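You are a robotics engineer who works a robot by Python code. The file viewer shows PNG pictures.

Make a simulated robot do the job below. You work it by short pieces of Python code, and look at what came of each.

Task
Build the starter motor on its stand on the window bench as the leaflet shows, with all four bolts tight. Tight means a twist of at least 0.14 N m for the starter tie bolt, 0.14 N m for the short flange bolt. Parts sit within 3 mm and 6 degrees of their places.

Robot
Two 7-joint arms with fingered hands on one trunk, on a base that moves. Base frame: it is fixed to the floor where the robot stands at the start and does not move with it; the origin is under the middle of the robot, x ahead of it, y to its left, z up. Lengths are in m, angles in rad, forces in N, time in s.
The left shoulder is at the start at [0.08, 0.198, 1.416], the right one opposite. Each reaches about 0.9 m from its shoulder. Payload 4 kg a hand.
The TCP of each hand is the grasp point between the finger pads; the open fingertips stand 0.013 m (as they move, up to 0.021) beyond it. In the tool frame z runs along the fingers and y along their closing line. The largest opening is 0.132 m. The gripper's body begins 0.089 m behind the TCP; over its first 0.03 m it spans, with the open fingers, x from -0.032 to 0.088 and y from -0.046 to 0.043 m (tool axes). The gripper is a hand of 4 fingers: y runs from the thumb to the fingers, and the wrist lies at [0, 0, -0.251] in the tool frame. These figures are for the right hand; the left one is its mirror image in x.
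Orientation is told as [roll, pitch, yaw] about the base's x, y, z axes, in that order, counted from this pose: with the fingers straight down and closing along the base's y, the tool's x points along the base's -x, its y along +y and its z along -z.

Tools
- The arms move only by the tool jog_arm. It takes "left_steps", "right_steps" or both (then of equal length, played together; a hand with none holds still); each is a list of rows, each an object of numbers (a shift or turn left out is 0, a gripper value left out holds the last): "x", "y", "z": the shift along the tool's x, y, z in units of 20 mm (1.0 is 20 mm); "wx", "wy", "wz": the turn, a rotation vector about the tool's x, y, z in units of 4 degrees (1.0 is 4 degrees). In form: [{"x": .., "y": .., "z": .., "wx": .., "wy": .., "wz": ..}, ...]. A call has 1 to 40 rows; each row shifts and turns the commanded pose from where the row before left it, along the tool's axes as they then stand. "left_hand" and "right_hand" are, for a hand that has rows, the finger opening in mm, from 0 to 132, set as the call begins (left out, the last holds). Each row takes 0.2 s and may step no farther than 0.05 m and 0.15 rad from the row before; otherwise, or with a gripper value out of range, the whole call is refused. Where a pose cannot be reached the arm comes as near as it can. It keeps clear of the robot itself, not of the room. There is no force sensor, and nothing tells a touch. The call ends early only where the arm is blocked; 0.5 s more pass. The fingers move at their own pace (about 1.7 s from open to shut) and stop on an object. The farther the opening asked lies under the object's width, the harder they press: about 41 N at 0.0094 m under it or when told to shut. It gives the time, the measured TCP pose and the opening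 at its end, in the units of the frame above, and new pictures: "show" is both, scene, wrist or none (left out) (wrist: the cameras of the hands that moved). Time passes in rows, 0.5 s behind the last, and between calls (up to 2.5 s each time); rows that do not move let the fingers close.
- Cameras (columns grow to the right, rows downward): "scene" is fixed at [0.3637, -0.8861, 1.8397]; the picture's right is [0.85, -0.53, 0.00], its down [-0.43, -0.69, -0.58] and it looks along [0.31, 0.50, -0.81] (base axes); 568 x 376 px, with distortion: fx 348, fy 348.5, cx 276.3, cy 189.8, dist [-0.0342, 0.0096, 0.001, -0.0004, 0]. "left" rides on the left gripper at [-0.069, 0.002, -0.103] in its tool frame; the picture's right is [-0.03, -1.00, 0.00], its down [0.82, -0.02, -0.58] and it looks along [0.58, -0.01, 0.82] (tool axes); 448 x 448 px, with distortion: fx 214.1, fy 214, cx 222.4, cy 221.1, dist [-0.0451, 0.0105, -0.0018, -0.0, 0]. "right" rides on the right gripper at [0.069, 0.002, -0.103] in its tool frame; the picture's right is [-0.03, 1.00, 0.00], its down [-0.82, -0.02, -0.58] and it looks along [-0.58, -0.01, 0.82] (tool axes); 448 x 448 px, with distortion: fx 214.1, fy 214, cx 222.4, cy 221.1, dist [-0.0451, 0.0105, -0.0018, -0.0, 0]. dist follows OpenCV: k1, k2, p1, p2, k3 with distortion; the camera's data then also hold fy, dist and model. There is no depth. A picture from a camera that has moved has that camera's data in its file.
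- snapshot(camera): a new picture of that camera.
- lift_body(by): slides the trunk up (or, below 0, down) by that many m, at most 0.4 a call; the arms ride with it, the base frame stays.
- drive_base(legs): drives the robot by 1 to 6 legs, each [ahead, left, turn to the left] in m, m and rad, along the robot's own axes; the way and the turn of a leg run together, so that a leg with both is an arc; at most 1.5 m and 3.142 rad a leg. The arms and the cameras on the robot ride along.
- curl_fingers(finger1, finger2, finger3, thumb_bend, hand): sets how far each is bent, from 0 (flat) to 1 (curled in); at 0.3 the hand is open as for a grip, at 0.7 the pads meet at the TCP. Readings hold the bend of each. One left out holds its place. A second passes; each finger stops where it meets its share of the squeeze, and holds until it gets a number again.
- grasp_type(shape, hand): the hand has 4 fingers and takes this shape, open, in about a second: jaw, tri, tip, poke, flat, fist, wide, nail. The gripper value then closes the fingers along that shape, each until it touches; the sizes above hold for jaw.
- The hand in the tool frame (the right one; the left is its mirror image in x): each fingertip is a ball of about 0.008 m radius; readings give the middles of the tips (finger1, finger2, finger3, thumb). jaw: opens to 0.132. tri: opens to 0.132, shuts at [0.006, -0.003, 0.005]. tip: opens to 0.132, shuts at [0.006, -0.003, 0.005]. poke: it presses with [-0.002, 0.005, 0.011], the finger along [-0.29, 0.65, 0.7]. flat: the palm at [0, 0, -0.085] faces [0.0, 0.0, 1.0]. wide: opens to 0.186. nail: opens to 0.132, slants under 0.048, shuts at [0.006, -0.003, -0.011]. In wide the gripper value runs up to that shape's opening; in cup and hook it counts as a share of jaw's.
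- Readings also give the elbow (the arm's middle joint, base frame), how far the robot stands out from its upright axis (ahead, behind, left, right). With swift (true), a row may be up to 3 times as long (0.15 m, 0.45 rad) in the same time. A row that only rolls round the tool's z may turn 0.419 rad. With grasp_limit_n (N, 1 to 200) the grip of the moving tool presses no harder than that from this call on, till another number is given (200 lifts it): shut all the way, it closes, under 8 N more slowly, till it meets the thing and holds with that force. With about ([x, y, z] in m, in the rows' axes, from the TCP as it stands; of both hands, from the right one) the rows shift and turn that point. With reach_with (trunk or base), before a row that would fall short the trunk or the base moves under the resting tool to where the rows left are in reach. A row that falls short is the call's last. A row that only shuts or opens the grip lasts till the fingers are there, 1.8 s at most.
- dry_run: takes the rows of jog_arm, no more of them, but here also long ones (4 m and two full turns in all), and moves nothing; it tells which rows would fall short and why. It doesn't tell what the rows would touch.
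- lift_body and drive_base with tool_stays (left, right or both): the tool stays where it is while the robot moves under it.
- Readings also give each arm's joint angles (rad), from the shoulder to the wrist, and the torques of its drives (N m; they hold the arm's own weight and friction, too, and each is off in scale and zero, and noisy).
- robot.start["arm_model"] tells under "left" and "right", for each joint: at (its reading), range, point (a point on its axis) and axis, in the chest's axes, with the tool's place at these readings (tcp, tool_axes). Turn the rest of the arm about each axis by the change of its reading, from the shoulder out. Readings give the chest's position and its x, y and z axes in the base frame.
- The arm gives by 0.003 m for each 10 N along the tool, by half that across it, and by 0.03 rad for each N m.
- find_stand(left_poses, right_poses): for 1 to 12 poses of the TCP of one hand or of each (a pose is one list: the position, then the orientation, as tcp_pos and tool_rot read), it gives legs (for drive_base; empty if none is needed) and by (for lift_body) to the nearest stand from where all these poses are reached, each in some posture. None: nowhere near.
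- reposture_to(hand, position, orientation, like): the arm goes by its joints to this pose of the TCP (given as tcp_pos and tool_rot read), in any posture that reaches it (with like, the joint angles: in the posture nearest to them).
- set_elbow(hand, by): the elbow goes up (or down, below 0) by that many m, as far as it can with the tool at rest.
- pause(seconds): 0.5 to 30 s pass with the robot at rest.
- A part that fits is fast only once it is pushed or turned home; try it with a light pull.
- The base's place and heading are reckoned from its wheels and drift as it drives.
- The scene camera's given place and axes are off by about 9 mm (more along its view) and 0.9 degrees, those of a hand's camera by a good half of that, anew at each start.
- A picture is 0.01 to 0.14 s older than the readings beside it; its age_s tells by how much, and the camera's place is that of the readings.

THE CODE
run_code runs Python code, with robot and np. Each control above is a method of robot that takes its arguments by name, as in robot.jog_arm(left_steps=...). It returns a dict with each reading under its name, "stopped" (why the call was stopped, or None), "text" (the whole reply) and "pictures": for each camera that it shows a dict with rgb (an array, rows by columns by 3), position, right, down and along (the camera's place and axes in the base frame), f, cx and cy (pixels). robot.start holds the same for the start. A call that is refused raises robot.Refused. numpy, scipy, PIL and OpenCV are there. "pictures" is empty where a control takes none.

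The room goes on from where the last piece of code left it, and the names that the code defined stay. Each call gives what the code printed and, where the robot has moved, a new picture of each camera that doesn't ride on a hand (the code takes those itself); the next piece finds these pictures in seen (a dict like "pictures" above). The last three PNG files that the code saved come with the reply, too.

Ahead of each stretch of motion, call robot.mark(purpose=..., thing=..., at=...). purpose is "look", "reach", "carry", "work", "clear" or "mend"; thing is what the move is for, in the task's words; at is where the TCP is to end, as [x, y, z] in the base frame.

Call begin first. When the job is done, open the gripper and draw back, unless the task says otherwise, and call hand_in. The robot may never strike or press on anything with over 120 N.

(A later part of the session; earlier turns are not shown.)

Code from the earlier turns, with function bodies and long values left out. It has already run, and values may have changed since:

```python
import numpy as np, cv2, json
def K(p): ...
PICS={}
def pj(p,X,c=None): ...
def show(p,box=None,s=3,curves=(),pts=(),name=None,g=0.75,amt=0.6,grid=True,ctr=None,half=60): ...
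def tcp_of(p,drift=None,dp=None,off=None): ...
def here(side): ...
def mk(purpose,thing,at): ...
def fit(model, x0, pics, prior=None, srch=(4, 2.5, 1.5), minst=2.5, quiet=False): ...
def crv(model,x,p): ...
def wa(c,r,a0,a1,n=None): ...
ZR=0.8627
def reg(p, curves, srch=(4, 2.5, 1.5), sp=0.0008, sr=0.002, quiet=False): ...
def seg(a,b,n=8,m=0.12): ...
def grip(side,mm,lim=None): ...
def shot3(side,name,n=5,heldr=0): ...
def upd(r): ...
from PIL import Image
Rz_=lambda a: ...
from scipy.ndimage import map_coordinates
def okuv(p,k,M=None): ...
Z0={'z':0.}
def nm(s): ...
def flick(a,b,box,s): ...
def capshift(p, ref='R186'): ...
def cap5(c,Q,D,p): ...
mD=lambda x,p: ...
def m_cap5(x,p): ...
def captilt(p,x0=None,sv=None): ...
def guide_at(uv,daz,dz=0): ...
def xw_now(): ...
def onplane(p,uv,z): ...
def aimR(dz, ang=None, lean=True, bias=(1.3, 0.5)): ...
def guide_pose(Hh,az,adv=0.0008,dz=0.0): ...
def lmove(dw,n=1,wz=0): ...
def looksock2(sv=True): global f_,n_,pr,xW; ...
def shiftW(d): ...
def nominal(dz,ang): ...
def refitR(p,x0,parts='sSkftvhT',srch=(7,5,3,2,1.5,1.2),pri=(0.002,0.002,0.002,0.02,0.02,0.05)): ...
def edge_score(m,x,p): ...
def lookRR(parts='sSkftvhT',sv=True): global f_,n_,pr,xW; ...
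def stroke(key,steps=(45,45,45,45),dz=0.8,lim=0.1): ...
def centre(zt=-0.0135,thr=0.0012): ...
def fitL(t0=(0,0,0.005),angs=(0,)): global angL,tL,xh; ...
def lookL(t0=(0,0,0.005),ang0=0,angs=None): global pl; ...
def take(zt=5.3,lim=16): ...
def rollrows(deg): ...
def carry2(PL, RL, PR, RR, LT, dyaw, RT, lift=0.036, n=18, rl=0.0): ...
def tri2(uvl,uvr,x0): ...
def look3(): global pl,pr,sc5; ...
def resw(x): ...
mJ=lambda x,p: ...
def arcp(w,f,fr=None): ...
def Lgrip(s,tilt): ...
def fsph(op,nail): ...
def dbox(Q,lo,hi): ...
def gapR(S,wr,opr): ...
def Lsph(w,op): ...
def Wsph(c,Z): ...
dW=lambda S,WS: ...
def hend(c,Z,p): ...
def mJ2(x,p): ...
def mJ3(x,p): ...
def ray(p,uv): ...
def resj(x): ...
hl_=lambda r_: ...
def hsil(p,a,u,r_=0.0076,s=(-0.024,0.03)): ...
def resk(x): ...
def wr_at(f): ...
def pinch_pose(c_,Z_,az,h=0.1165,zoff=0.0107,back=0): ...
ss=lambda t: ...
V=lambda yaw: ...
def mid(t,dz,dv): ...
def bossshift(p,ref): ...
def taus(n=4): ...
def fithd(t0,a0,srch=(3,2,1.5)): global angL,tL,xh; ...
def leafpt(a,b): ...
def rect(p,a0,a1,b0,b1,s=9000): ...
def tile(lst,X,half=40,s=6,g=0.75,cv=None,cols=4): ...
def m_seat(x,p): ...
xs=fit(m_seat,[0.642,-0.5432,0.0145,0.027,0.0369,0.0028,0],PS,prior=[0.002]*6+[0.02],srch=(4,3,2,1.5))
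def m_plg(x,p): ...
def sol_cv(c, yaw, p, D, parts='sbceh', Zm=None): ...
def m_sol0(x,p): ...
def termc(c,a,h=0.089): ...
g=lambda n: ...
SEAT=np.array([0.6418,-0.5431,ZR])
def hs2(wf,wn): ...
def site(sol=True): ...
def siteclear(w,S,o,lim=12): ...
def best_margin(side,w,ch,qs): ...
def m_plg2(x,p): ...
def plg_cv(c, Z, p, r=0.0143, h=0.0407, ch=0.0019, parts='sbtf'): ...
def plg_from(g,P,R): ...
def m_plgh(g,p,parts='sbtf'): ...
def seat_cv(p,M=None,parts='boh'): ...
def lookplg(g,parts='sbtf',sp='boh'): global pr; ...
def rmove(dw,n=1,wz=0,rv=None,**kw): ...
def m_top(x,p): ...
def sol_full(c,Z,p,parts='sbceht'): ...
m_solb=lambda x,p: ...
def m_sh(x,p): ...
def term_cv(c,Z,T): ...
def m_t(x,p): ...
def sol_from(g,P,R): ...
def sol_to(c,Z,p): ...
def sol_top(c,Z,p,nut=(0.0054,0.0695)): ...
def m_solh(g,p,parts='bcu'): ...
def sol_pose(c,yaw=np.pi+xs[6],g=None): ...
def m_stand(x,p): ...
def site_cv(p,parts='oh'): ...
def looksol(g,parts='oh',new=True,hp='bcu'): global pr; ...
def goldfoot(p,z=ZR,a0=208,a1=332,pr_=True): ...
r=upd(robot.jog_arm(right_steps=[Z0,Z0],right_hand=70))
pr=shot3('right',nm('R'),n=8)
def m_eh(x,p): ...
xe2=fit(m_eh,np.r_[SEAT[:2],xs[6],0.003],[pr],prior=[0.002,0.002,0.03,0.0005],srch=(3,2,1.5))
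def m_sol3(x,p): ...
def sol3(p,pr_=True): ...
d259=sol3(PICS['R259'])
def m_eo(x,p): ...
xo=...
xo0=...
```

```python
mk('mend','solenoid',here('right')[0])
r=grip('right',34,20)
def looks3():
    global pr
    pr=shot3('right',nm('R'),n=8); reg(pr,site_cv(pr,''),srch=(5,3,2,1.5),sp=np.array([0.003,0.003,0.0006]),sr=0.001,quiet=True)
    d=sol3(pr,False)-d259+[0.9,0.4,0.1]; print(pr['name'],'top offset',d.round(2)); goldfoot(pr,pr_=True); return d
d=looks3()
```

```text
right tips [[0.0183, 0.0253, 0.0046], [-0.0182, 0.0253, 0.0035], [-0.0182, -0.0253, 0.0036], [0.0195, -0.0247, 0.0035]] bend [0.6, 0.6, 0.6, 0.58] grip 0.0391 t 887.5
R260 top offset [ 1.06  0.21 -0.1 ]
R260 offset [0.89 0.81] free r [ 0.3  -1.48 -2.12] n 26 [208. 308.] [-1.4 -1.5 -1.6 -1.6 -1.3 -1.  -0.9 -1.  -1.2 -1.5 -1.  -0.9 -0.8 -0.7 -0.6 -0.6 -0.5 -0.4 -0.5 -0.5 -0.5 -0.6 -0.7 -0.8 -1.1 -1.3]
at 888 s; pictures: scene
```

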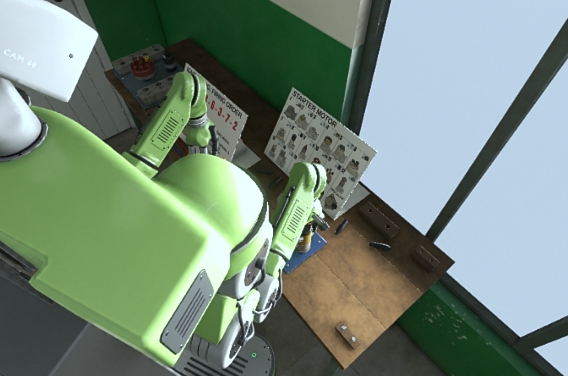

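```python
r=rmove((-0.9,-0.3,0.2),1); d=looks3(); print(tcp_of(pr)[0]-tcp_of(PICS['R260'])[0])
Image.fromarray(np.vstack([show(p,box=(145,135,295,185),s=12,curves=[wa(SEAT,xs[3],200,340)]) for p in (PICS['R260'],pr)])).save('a.png')
```

```text
R261 top offset [ 0.44 -0.49 -0.63]
R261 offset [0.18 0.16] free r [-0.71 -3.12 -3.04] n 26 [208. 308.] [-0.8 -0.7 -0.8 -0.7 -0.4 -0.2 -0.   0.   0.1  0.1  0.1  0.1  0.1  0.1  0.1  0.1  0.1  0.  -0.  -0.1 -0.2 -0.4 -0.5 -0.7 -1.  -1.4]
[-0.0011 -0.0004  0.0001]
at 888 s; pictures: scene, a.png
```

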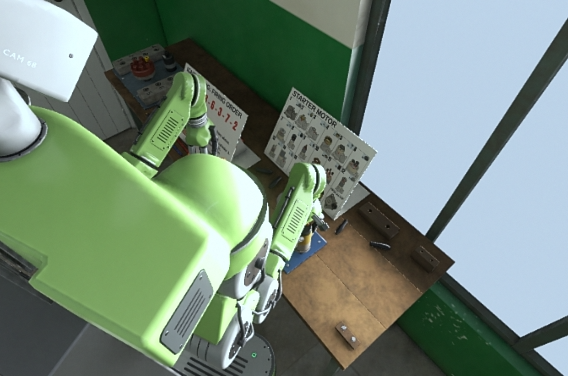

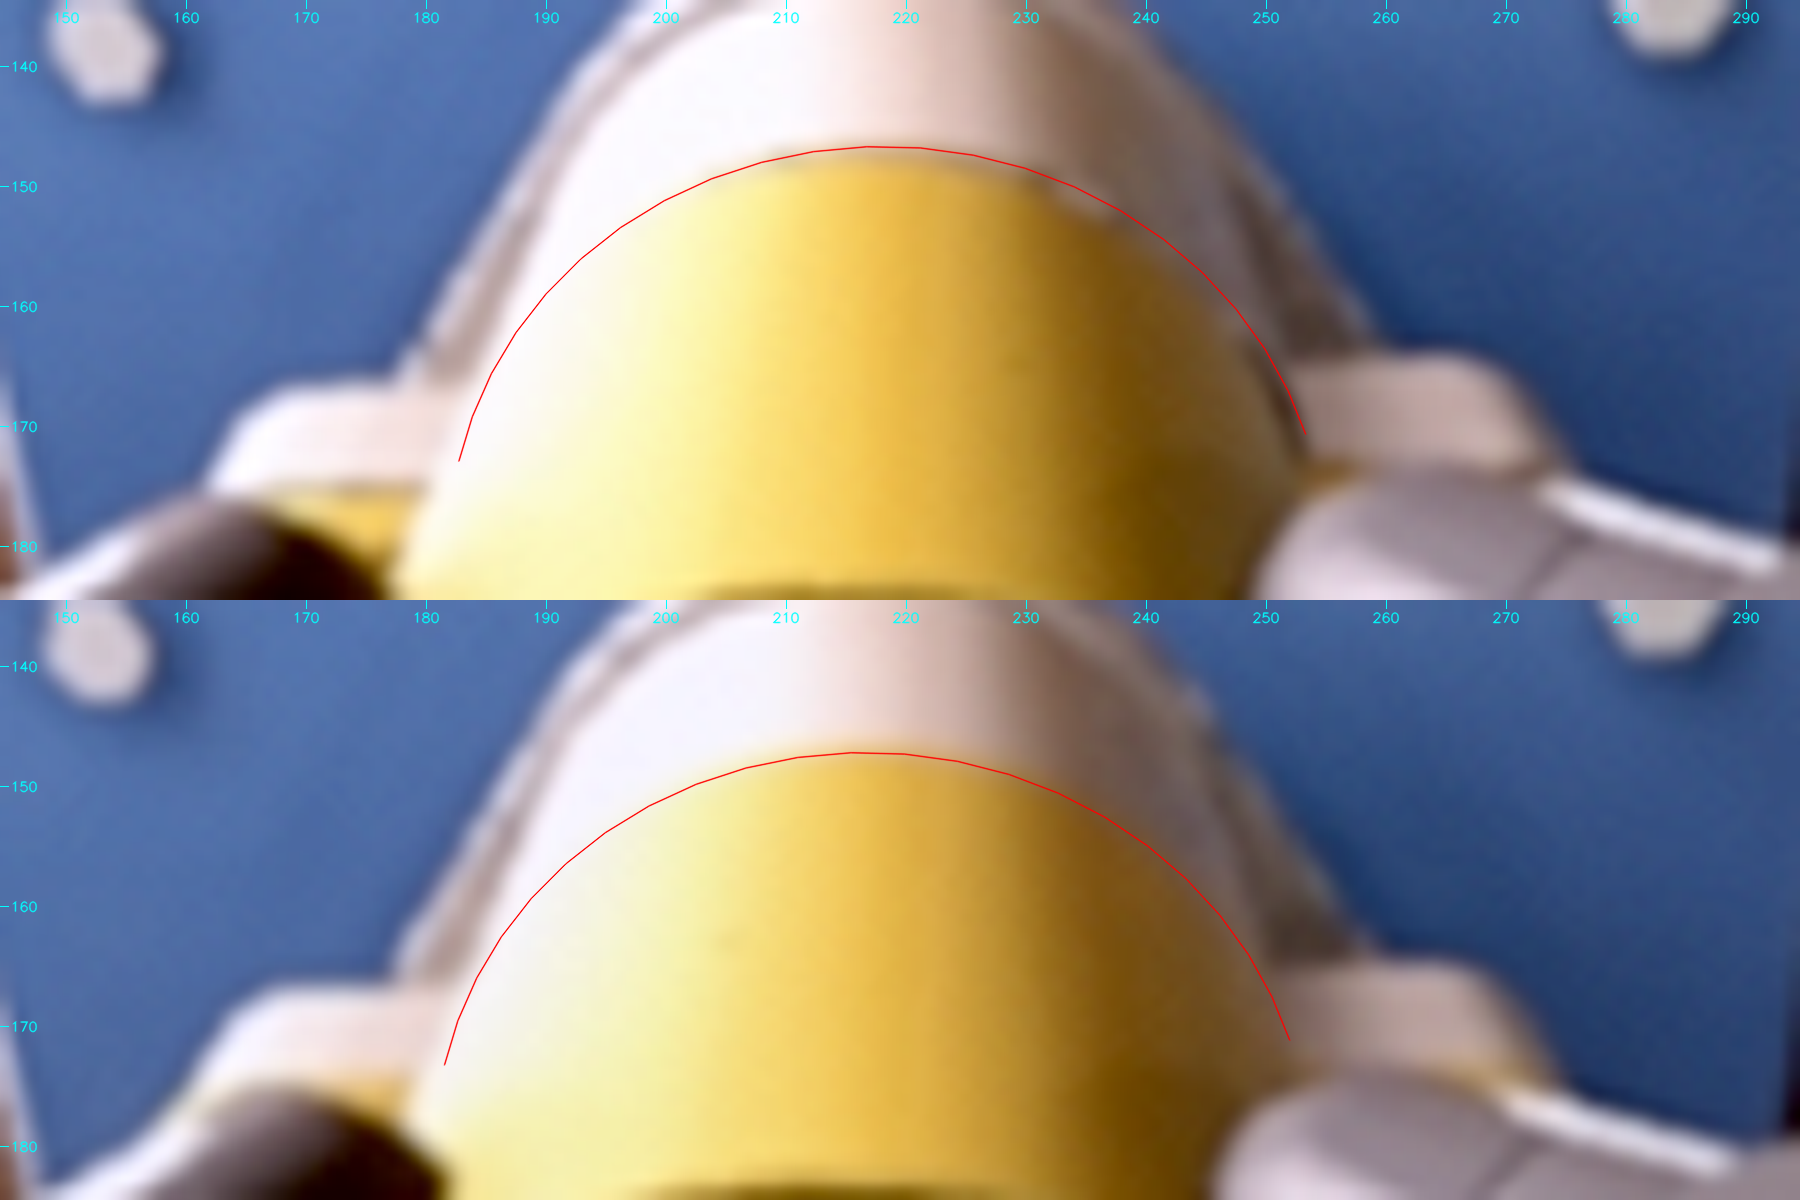

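```python
mk('clear','solenoid',here('right')[0]+[0,-0.03,0.06])
r=upd(robot.jog_arm(right_steps=[Z0,Z0],right_hand=70)); d=looks3()
xo=fit(m_eo,np.r_[SEAT[:2],xs[6],0.0075,0.008],[pr],prior=[0.002,0.002,0.03,0.0005,1e-5],srch=(2,1.5)); print('ears',((xo[:2]-SEAT[:2])*1000).round(2),np.degrees(xo[2]-xs[6]).round(2))
show(pr,box=(145,135,295,215),s=12,curves=crv(m_eo,np.r_[SEAT[:2],xs[6],0.0075,0.008],pr),name='a.png');
```

```text
R262 top offset [ 0.05 -1.02 -0.76]
R262 offset [0.25 0.13] free r [-0.77 -3.78 -3.62] n 26 [208. 308.] [-1.  -1.  -1.  -0.7 -0.5 -0.2  0.   0.   0.1  0.1  0.3  0.2  0.2  0.2  0.1  0.1  0.1  0.1  0.  -0.1 -0.2 -0.4 -0.5 -0.7 -0.9 -1.5]
fit [ 642.  -543.9  -19.5    7.3    8. ] +- [0.2  0.11 3.34 0.1  0.01] rms px 0.25 n 38
ears [ 0.19 -0.77] -0.86
a.png R262 box (145, 135, 295, 215) s 12
at 890 s; pictures: scene, a.png
```

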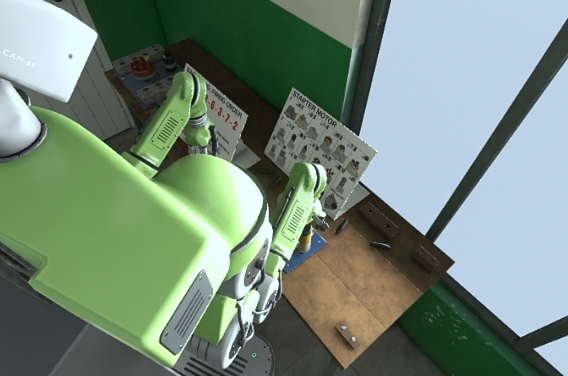

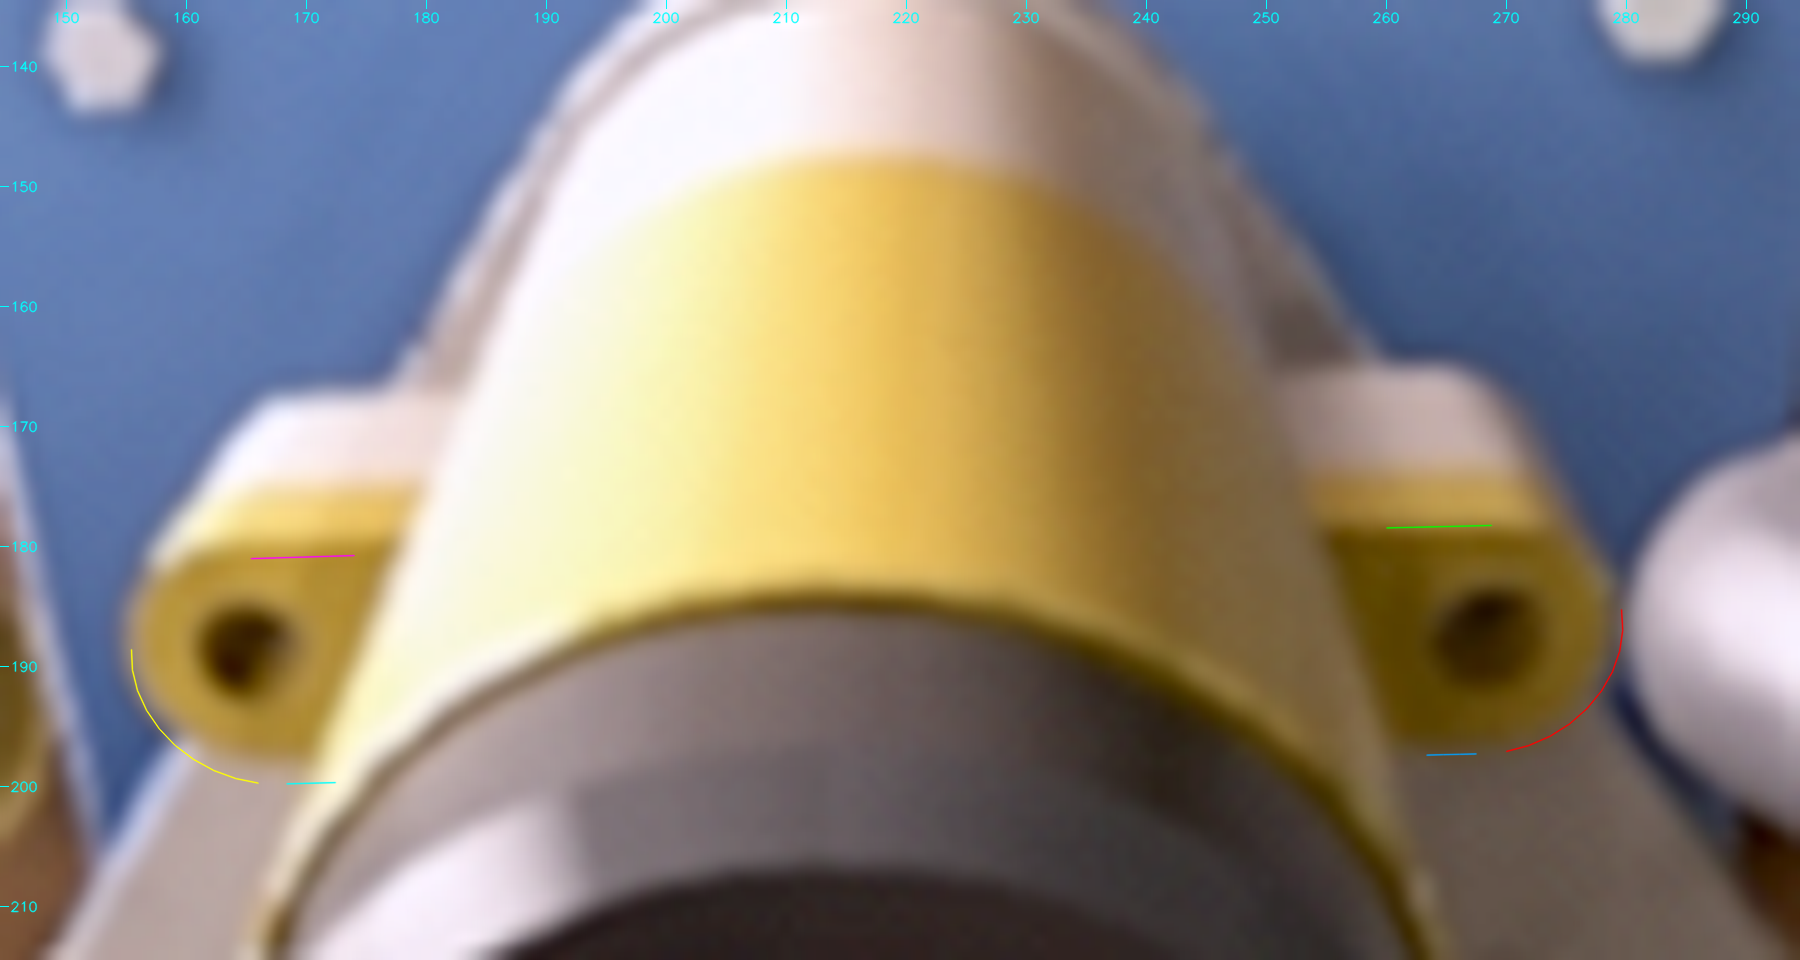

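```python
def earedge(p):
    # near top edge of each ear next to the body, as an offset along v in mm
    im=cv2.GaussianBlur(p['rgb'].astype(np.float32),(0,0),0.5)[...,:2].mean(2); out=[]
    for s,(u0,u1) in ((-1,(0.0295,0.033)),(1,(0.0295,0.033))):
        vs=np.arange(-0.0105,-0.0045,0.00005); acc=0
        for u in np.linspace(u0,u1,6):
            uv=pj(p,np.c_[np.full(len(vs),SEAT[0]+s*u),SEAT[1]+s*u*xs[6]+vs,np.full(len(vs),ZR+0.008)]); acc=acc+map_coordinates(im,[uv[:,1],uv[:,0]],order=3)
        g=-(acc[12:]-acc[:-12]); j=g.argmax(); out.append(round((vs[j+6]+0.0075)*1000,2))
    return out
for n in ('R258','R259','R260','R261','R262'): print(n,earedge(PICS[n]))
mk('mend','solenoid',here('right')[0])
r=upd(robot.jog_arm(right_steps=[Z0],right_hand=38,grasp_limit_n=14)); print(r['right_fingertips']); d=looks3(); print(earedge(pr))
show(pr,box=(145,135,295,215),s=12,curves=crv(m_eo,np.r_[SEAT[:2],xs[6],0.0075,0.008],pr),name='a.png');
```

```text
R258 [np.float64(-2.7), np.float64(-2.7)]
R259 [np.float64(0.5), np.float64(0.55)]
R260 [np.float64(-2.7), np.float64(-0.4)]
R261 [np.float64(-2.7), np.float64(-2.7)]
R262 [np.float64(-0.0), np.float64(-1.05)]
[[0.0181, 0.0261, 0.0039], [-0.0178, 0.0256, 0.0041], [-0.0178, -0.0269, 0.0055], [0.0188, -0.0261, 0.004]]
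R263 top offset [-0.04 -1.09 -0.69]
R263 offset [0.3  0.07] free r [-0.71 -3.76 -3.55] n 26 [208. 308.] [-0.9 -0.9 -1.  -0.7 -0.5 -0.2 -0.   0.1  0.2  0.2  0.3  0.2  0.2  0.2  0.2  0.2  0.2  0.2  0.1 -0.  -0.1 -0.3 -0.5 -0.6 -0.9 -1.4]
[np.float64(-2.7), np.float64(-1.3)]
a.png R263 box (145, 135, 295, 215) s 12
at 892 s; pictures: scene, a.png
```

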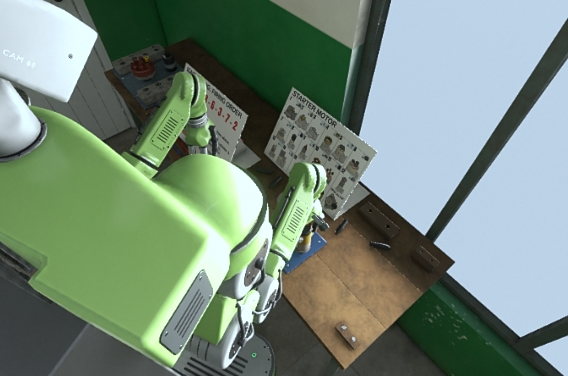

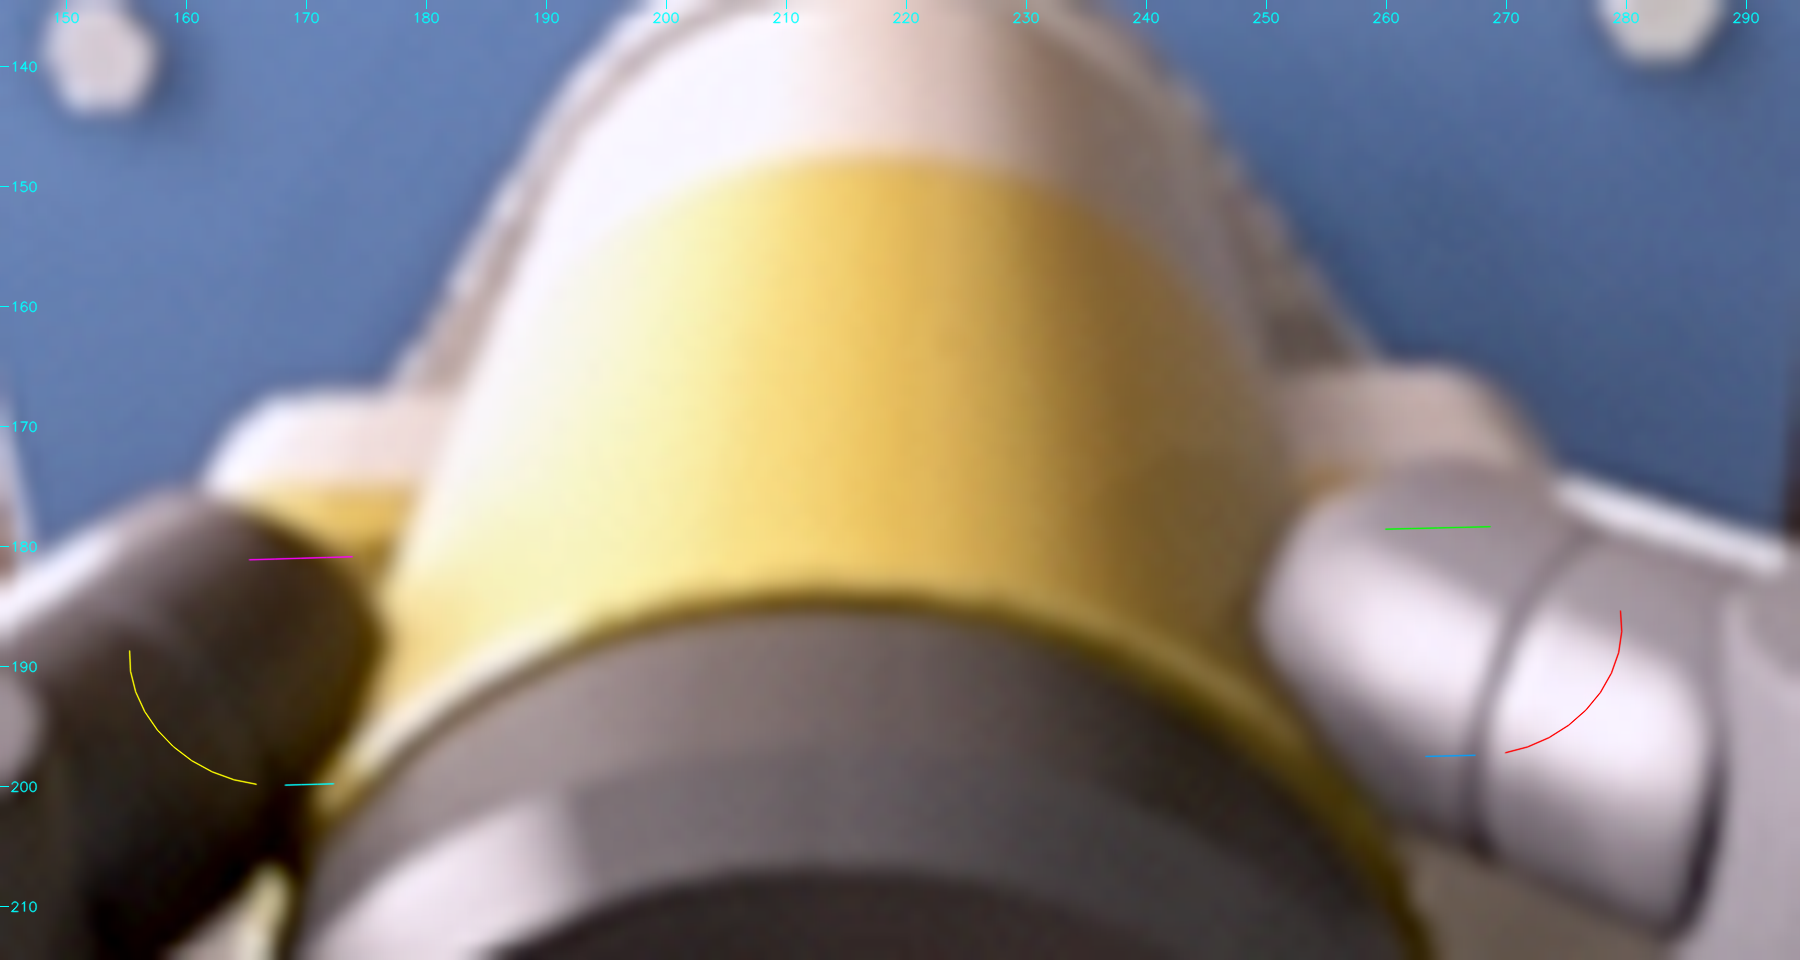

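```python
r=rmove((0,0.5,0),1,wz=-0.65); d=looks3(); print(earedge(pr))
show(pr,box=(145,135,295,215),s=12,curves=crv(m_eo,np.r_[SEAT[:2],xs[6],0.0075,0.008],pr),name='a.png');
```

```text
R264 top offset [ 0.07 -1.02 -0.62]
R264 offset [0.43 0.12] free r [-0.66 -3.92 -3.76] n 26 [208. 308.] [-0.9 -1.3 -1.2 -1.  -0.6 -0.2 -0.1  0.   0.   0.1  0.2  0.1  0.1  0.1  0.1  0.2  0.1  0.1  0.  -0.1 -0.2 -0.3 -0.5 -0.7 -0.9 -1.4]
[np.float64(-2.7), np.float64(-1.25)]
a.png R264 box (145, 135, 295, 215) s 12
at 893 s; pictures: scene, a.png
```

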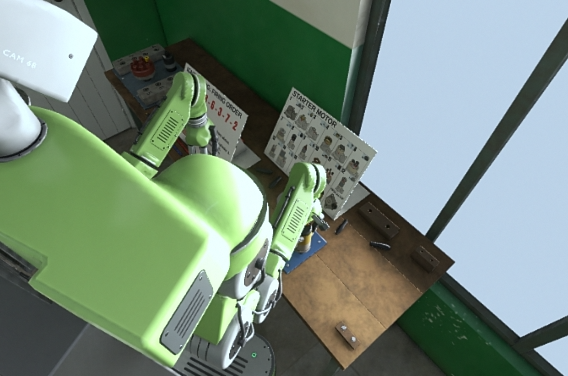

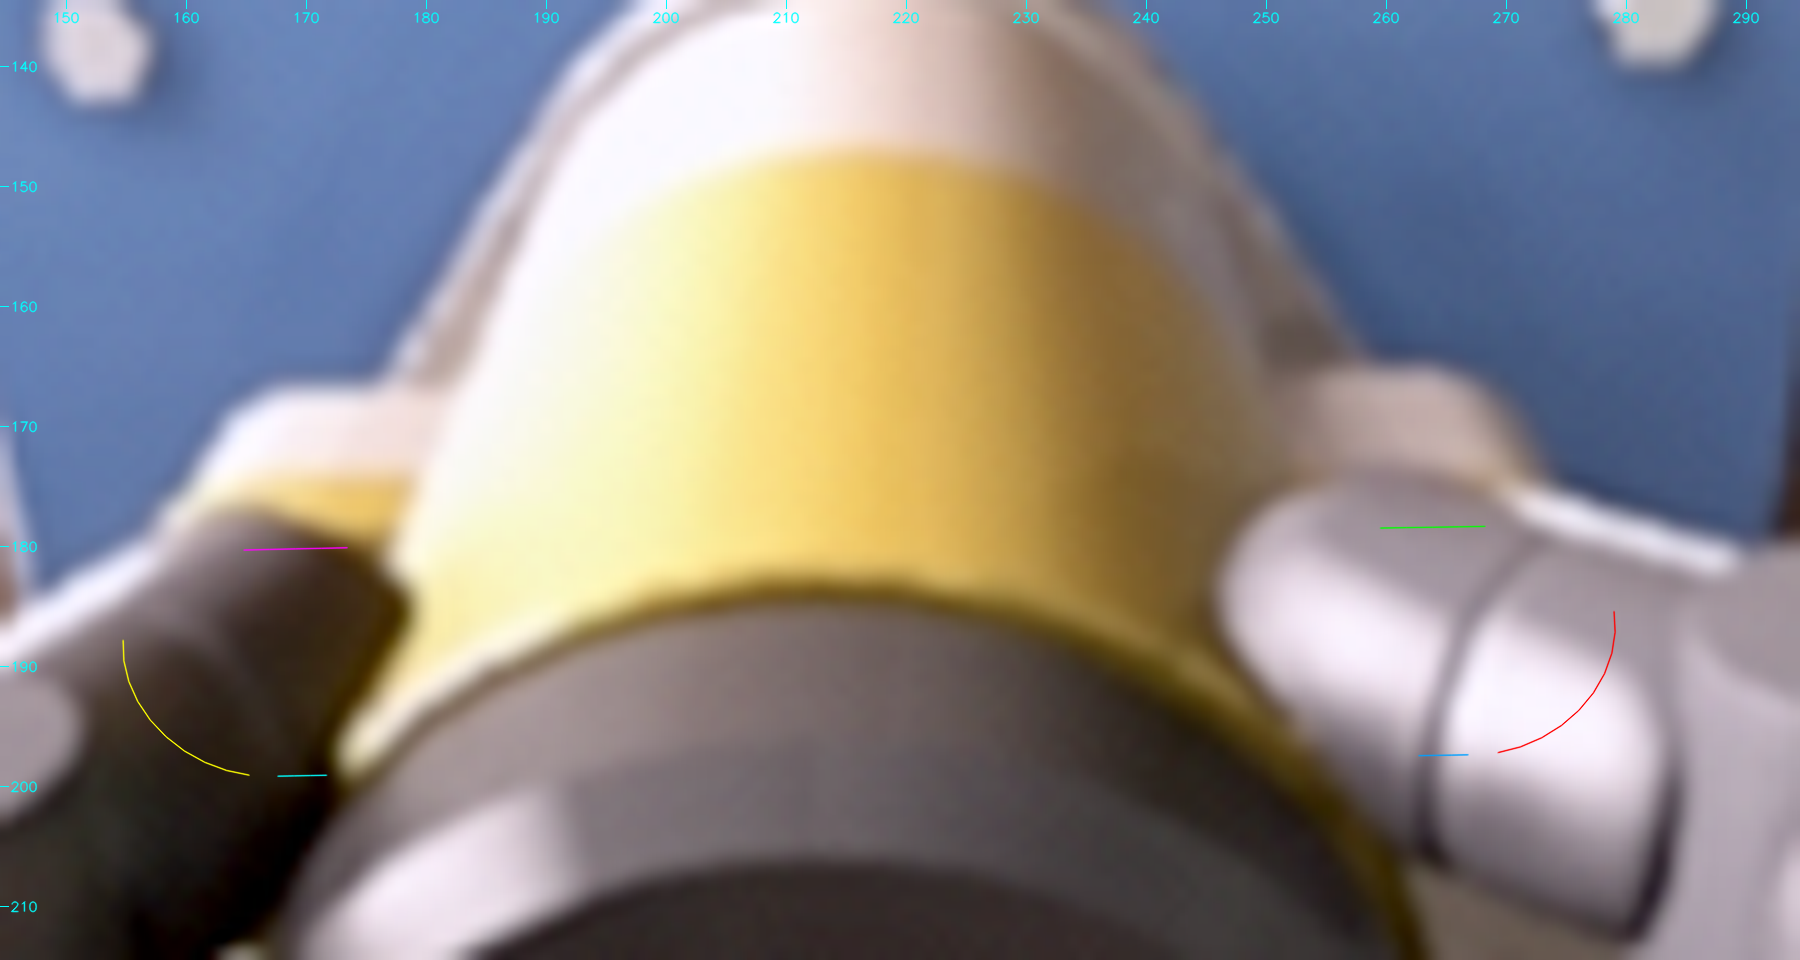

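```python
r=rmove((0,0.6,0.15),1,wz=-0.6); d=looks3(); print(earedge(pr))
show(pr,box=(145,135,295,215),s=12,curves=crv(m_eo,np.r_[SEAT[:2],xs[6],0.0075,0.008],pr),name='a.png');
```

```text
R265 top offset [ 0.09 -1.08 -0.56]
R265 offset [0.42 0.2 ] free r [-0.62 -3.68 -3.61] n 26 [208. 308.] [-1.1 -1.  -1.2 -1.  -0.7 -0.4 -0.2 -0.1  0.   0.   0.   0.   0.  -0.   0.   0.1  0.1  0.  -0.1 -0.2 -0.2 -0.4 -0.6 -0.7 -0.9 -1.5]
[np.float64(-2.7), np.float64(-0.65)]
a.png R265 box (145, 135, 295, 215) s 12
at 894 s; pictures: scene, a.png
```

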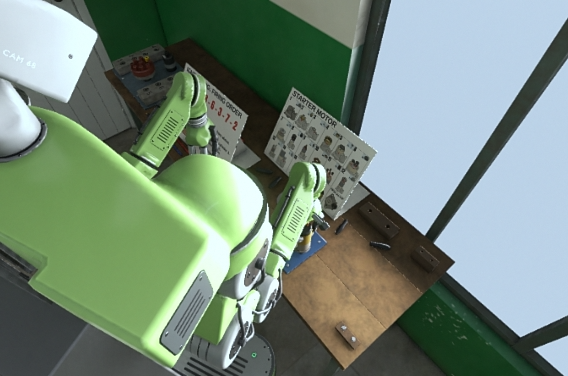

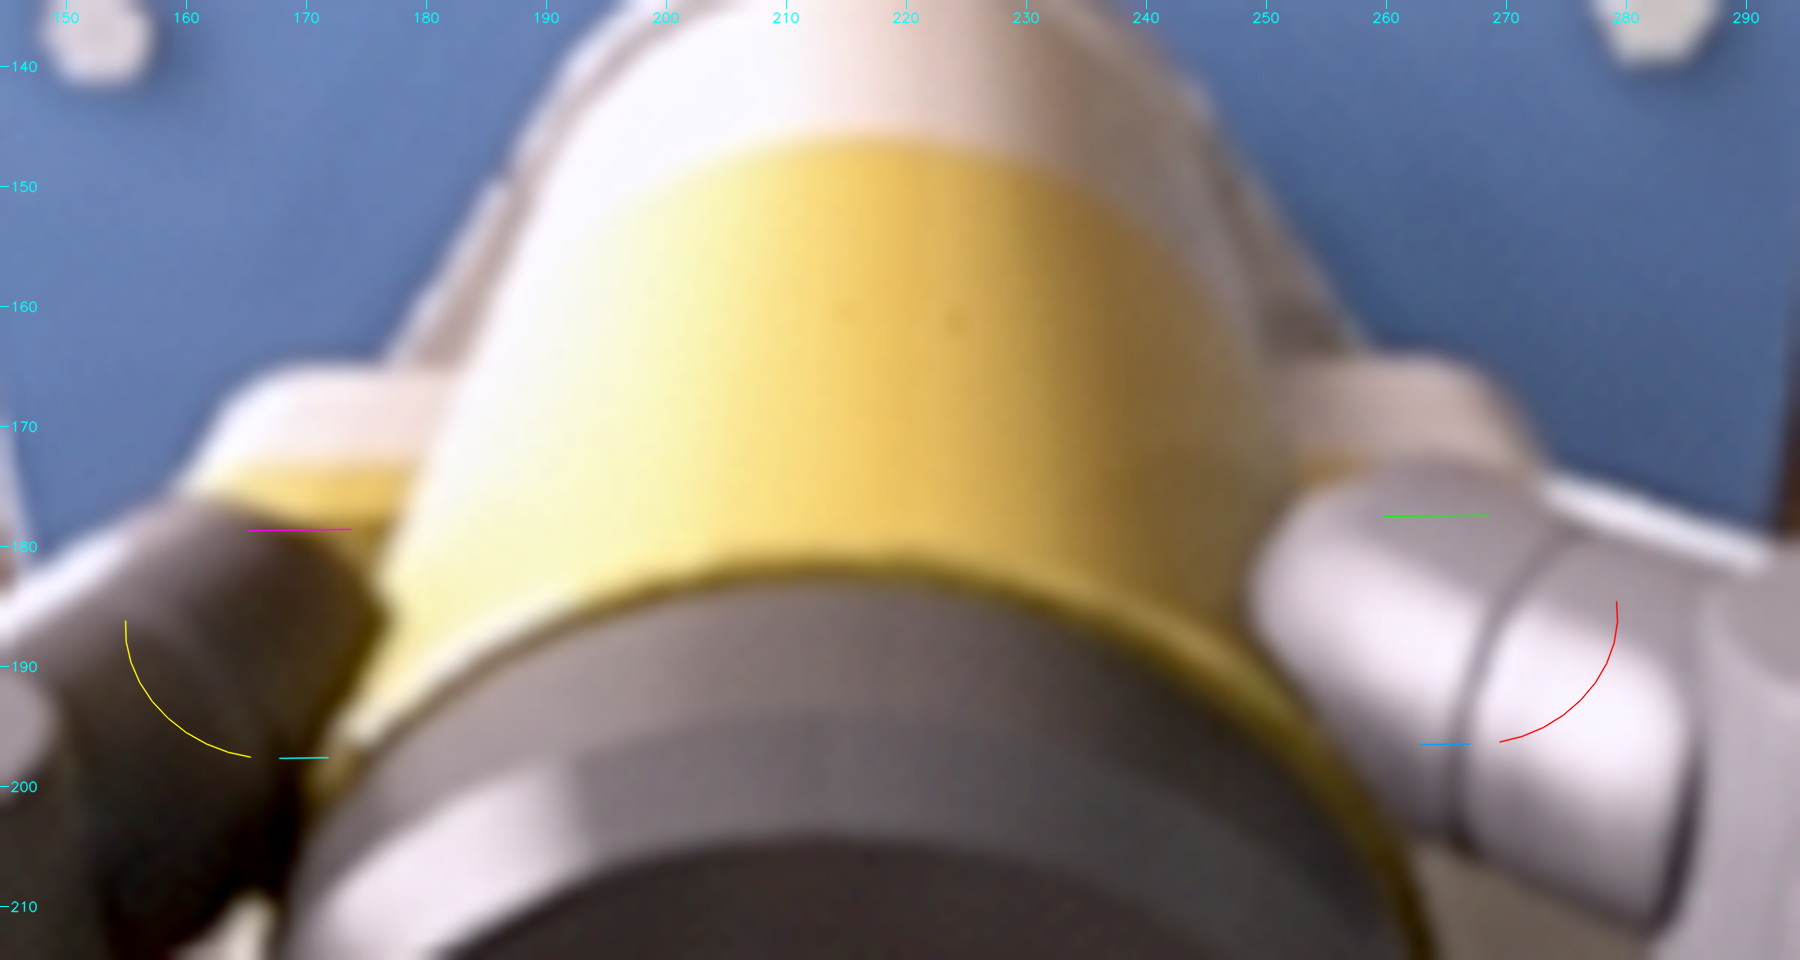

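```python
r=upd(robot.jog_arm(right_steps=[Z0],right_hand=31,grasp_limit_n=22)); print(r['right_fingertips']); d=looks3(); print(earedge(pr))
show(pr,box=(145,135,295,215),s=12,curves=crv(m_eo,np.r_[SEAT[:2],xs[6],0.0075,0.008],pr),name='a.png');
```

```text
[[0.0175, 0.0249, 0.0051], [-0.018, 0.0229, 0.0048], [-0.0175, -0.0228, 0.0042], [0.019, -0.0241, 0.0041]]
R266 top offset [ 0.65 -0.62 -0.68]
R266 offset [0.35 0.22] free r [-0.47 -2.7  -2.72] n 26 [208. 308.] [-0.8 -0.8 -0.8 -0.8 -0.7 -0.4 -0.3 -0.2 -0.1 -0.1 -0.  -0.  -0.1  0.  -0.   0.   0.1  0.  -0.  -0.2 -0.2 -0.4 -0.6 -0.7 -0.9 -1.4]
[np.float64(-2.7), np.float64(-0.95)]
a.png R266 box (145, 135, 295, 215) s 12
at 895 s; pictures: scene, a.png
```

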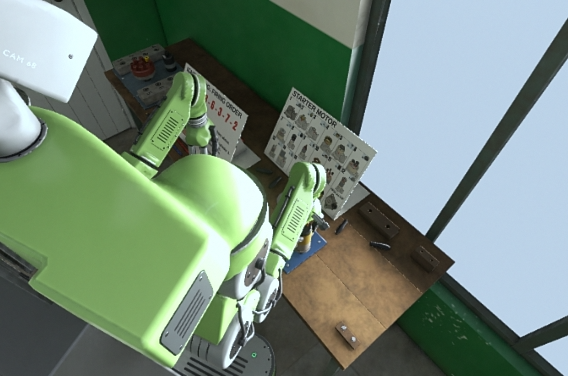

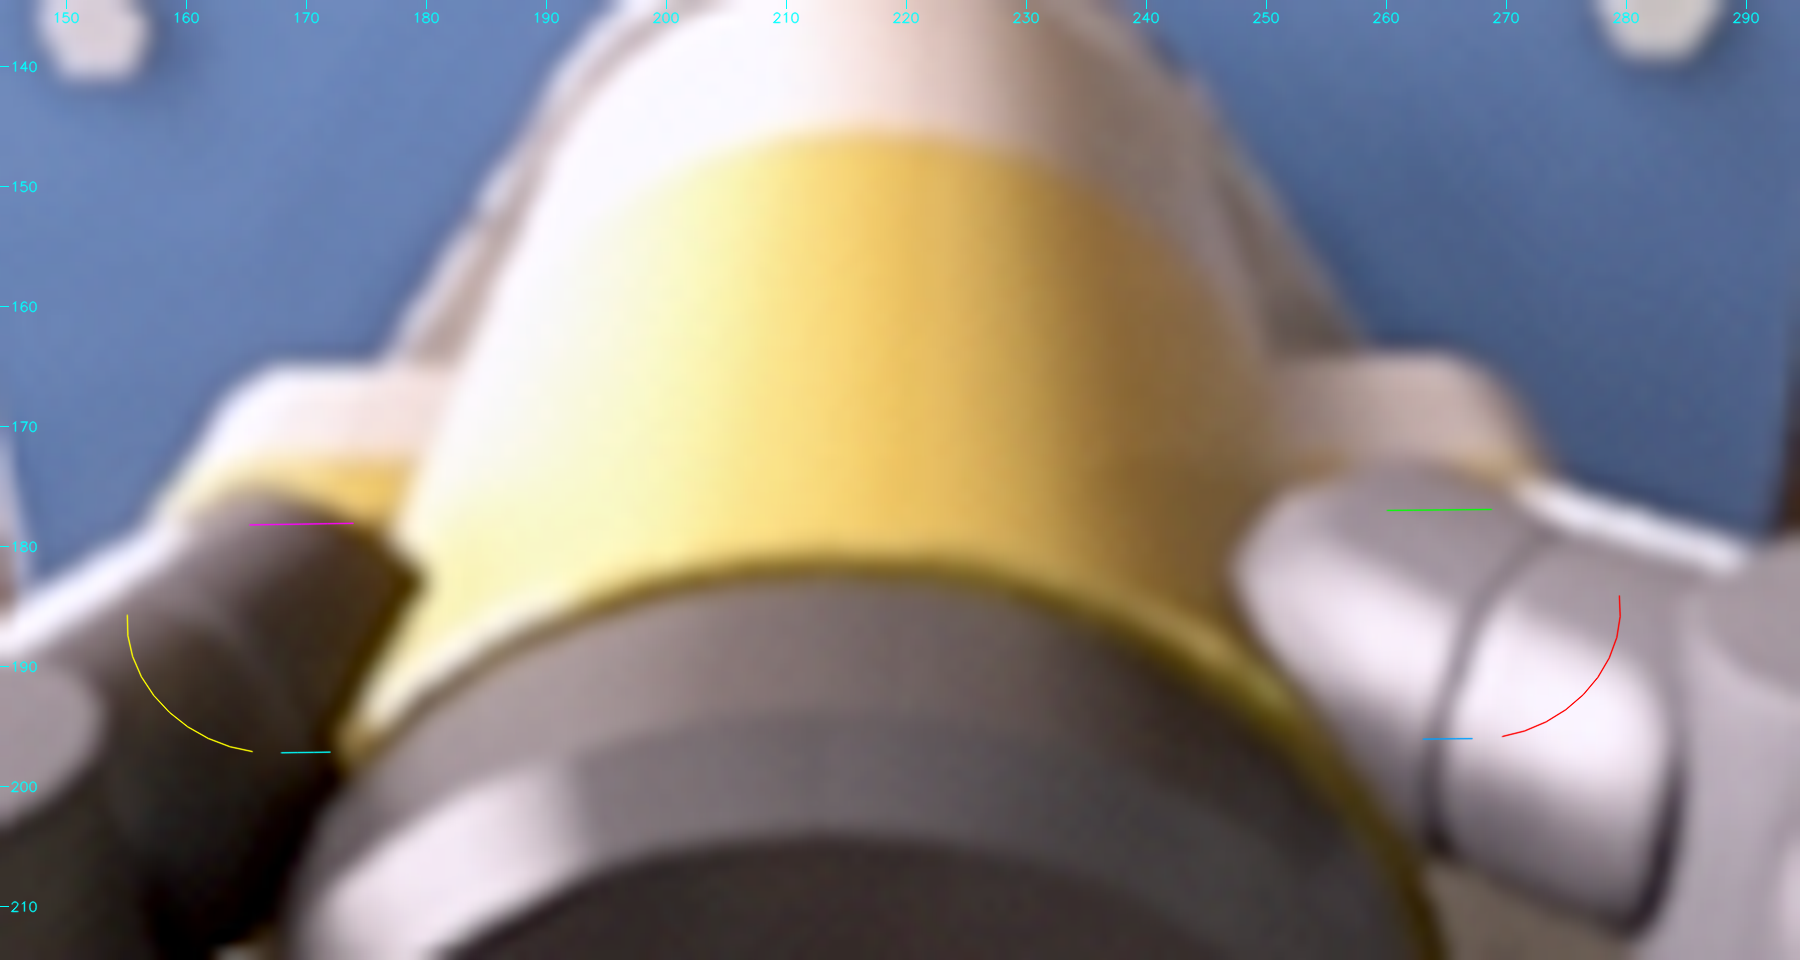

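```python
r=rmove((-0.1,0.35,0.1),1,wz=-0.8); d=looks3(); print(earedge(pr))
show(pr,box=(145,135,295,215),s=12,curves=crv(m_eo,np.r_[SEAT[:2],xs[6],0.0075,0.008],pr),name='a.png');
```

```text
R267 top offset [ 0.14 -0.92  0.16]
R267 offset [0.44 0.18] free r [-0.5  -3.24 -3.18] n 26 [208. 308.] [-0.9 -1.  -1.  -0.9 -0.8 -0.4 -0.2 -0.1 -0.1 -0.1  0.   0.1 -0.   0.1  0.1  0.1  0.1  0.1 -0.  -0.2 -0.2 -0.3 -0.5 -0.6 -0.9 -1.4]
[np.float64(-2.7), np.float64(-0.45)]
a.png R267 box (145, 135, 295, 215) s 12
at 896 s; pictures: scene, a.png
```

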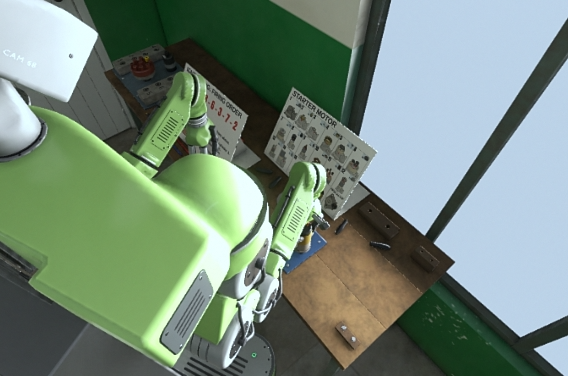

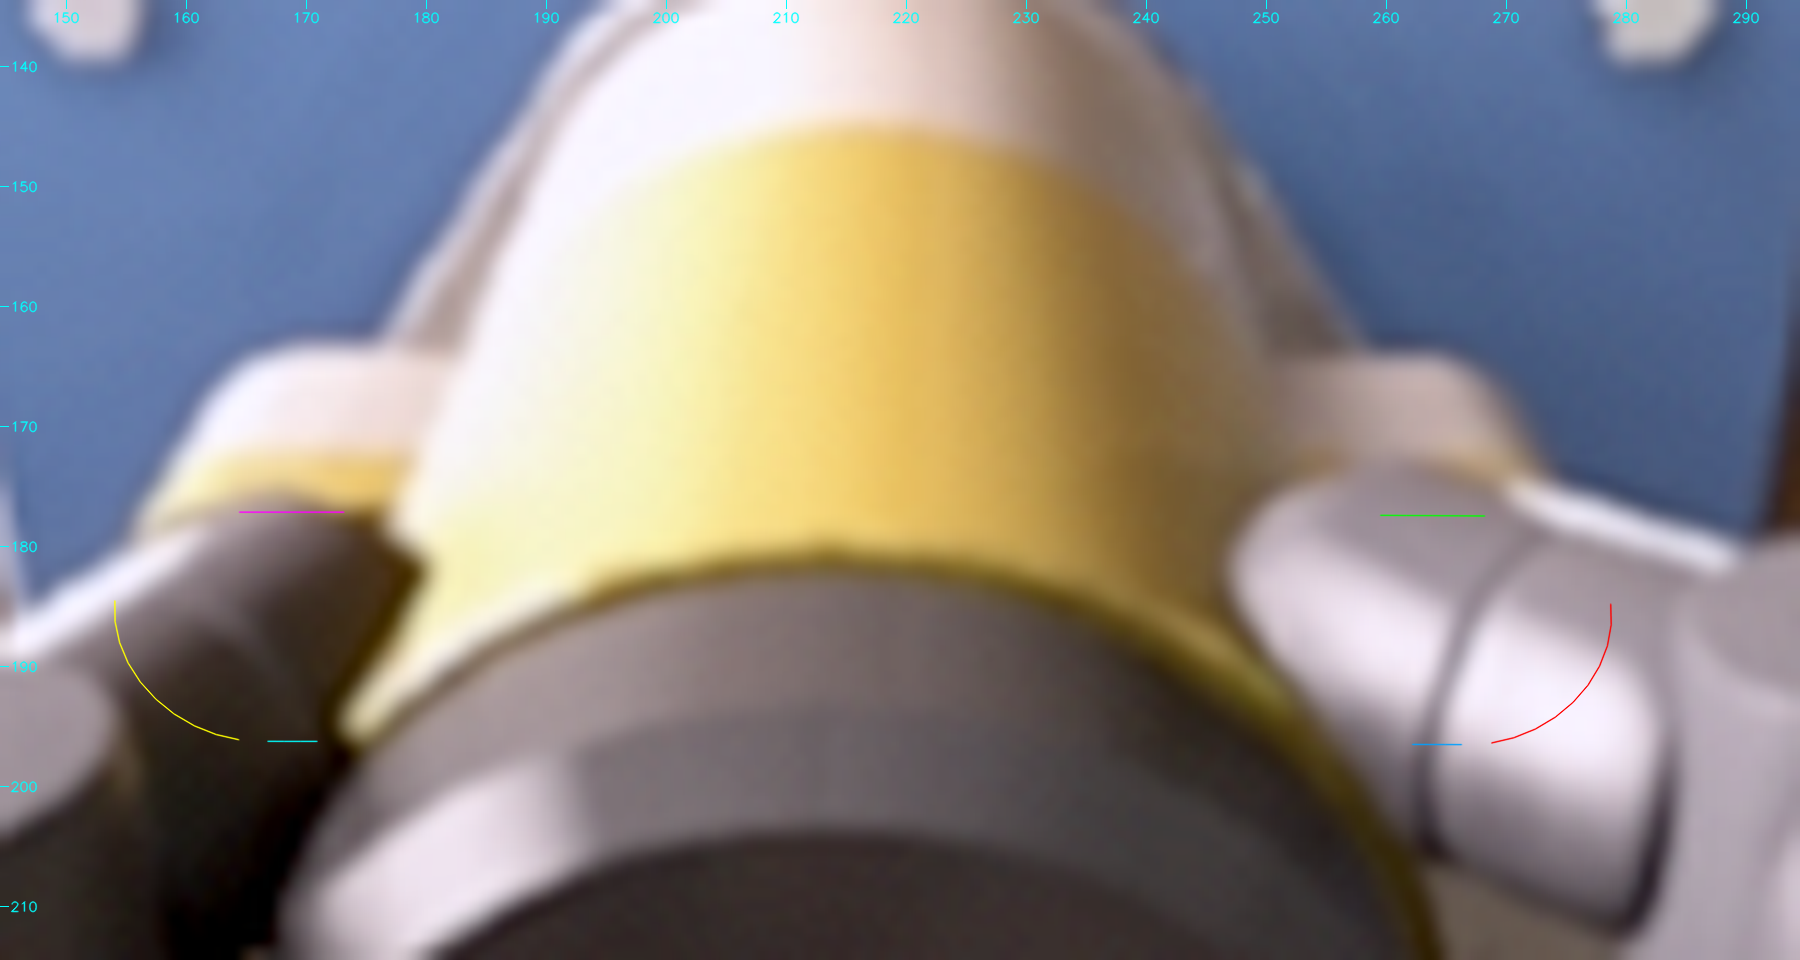

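```python
r=rmove((-0.1,0.45,0),1); d=looks3(); print(earedge(pr))
mk('clear','solenoid',here('right')[0]+[0,-0.03,0.06])
if abs(d[1]+0.3)<0.6:
    r=upd(robot.jog_arm(right_steps=[Z0,Z0],right_hand=70)); d=looks3(); print(earedge(pr))
    xo=fit(m_eo,np.r_[SEAT[:2],xs[6],0.0075,0.008],[pr],prior=[0.002,0.002,0.03,0.0005,1e-5],srch=(2,1.5)); print('ears',((xo[:2]-SEAT[:2])*1000).round(2),np.degrees(xo[2]-xs[6]).round(2))
show(pr,box=(145,135,295,215),s=12,curves=crv(m_eo,np.r_[SEAT[:2],xs[6],0.0075,0.008],pr),name='a.png');
```

```text
R268 top offset [ 0.13 -0.68  0.17]
R268 offset [0.24 0.24] free r [-0.57 -2.67 -2.71] n 26 [208. 308.] [-0.7 -0.7 -0.8 -0.7 -0.6 -0.4 -0.2 -0.2 -0.1 -0.  -0.  -0.1 -0.1 -0.  -0.   0.   0.  -0.  -0.1 -0.2 -0.3 -0.4 -0.6 -0.7 -0.9 -1.6]
[np.float64(-2.7), np.float64(-0.95)]
R269 top offset [ 0.16 -0.49  0.22]
R269 offset [0.38 0.46] free r [-0.55 -2.92 -3.15] n 26 [208. 308.] [-1.1 -1.1 -1.  -1.  -0.9 -0.5 -0.5 -0.5 -0.3 -0.3 -0.2 -0.3 -0.2 -0.2 -0.2 -0.2 -0.2 -0.2 -0.3 -0.4 -0.5 -0.6 -0.7 -0.9 -1.2 -1.7]
[np.float64(-0.25), np.float64(0.05)]
fit [ 642.2 -543.4   -0.4    7.3    8. ] +- [0.16 0.11 3.3  0.09 0.01] rms px 0.18 n 38
ears [ 0.36 -0.33] 0.24
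a.png R269 box (145, 135, 295, 215) s 12
at 898 s; pictures: scene, a.png
```

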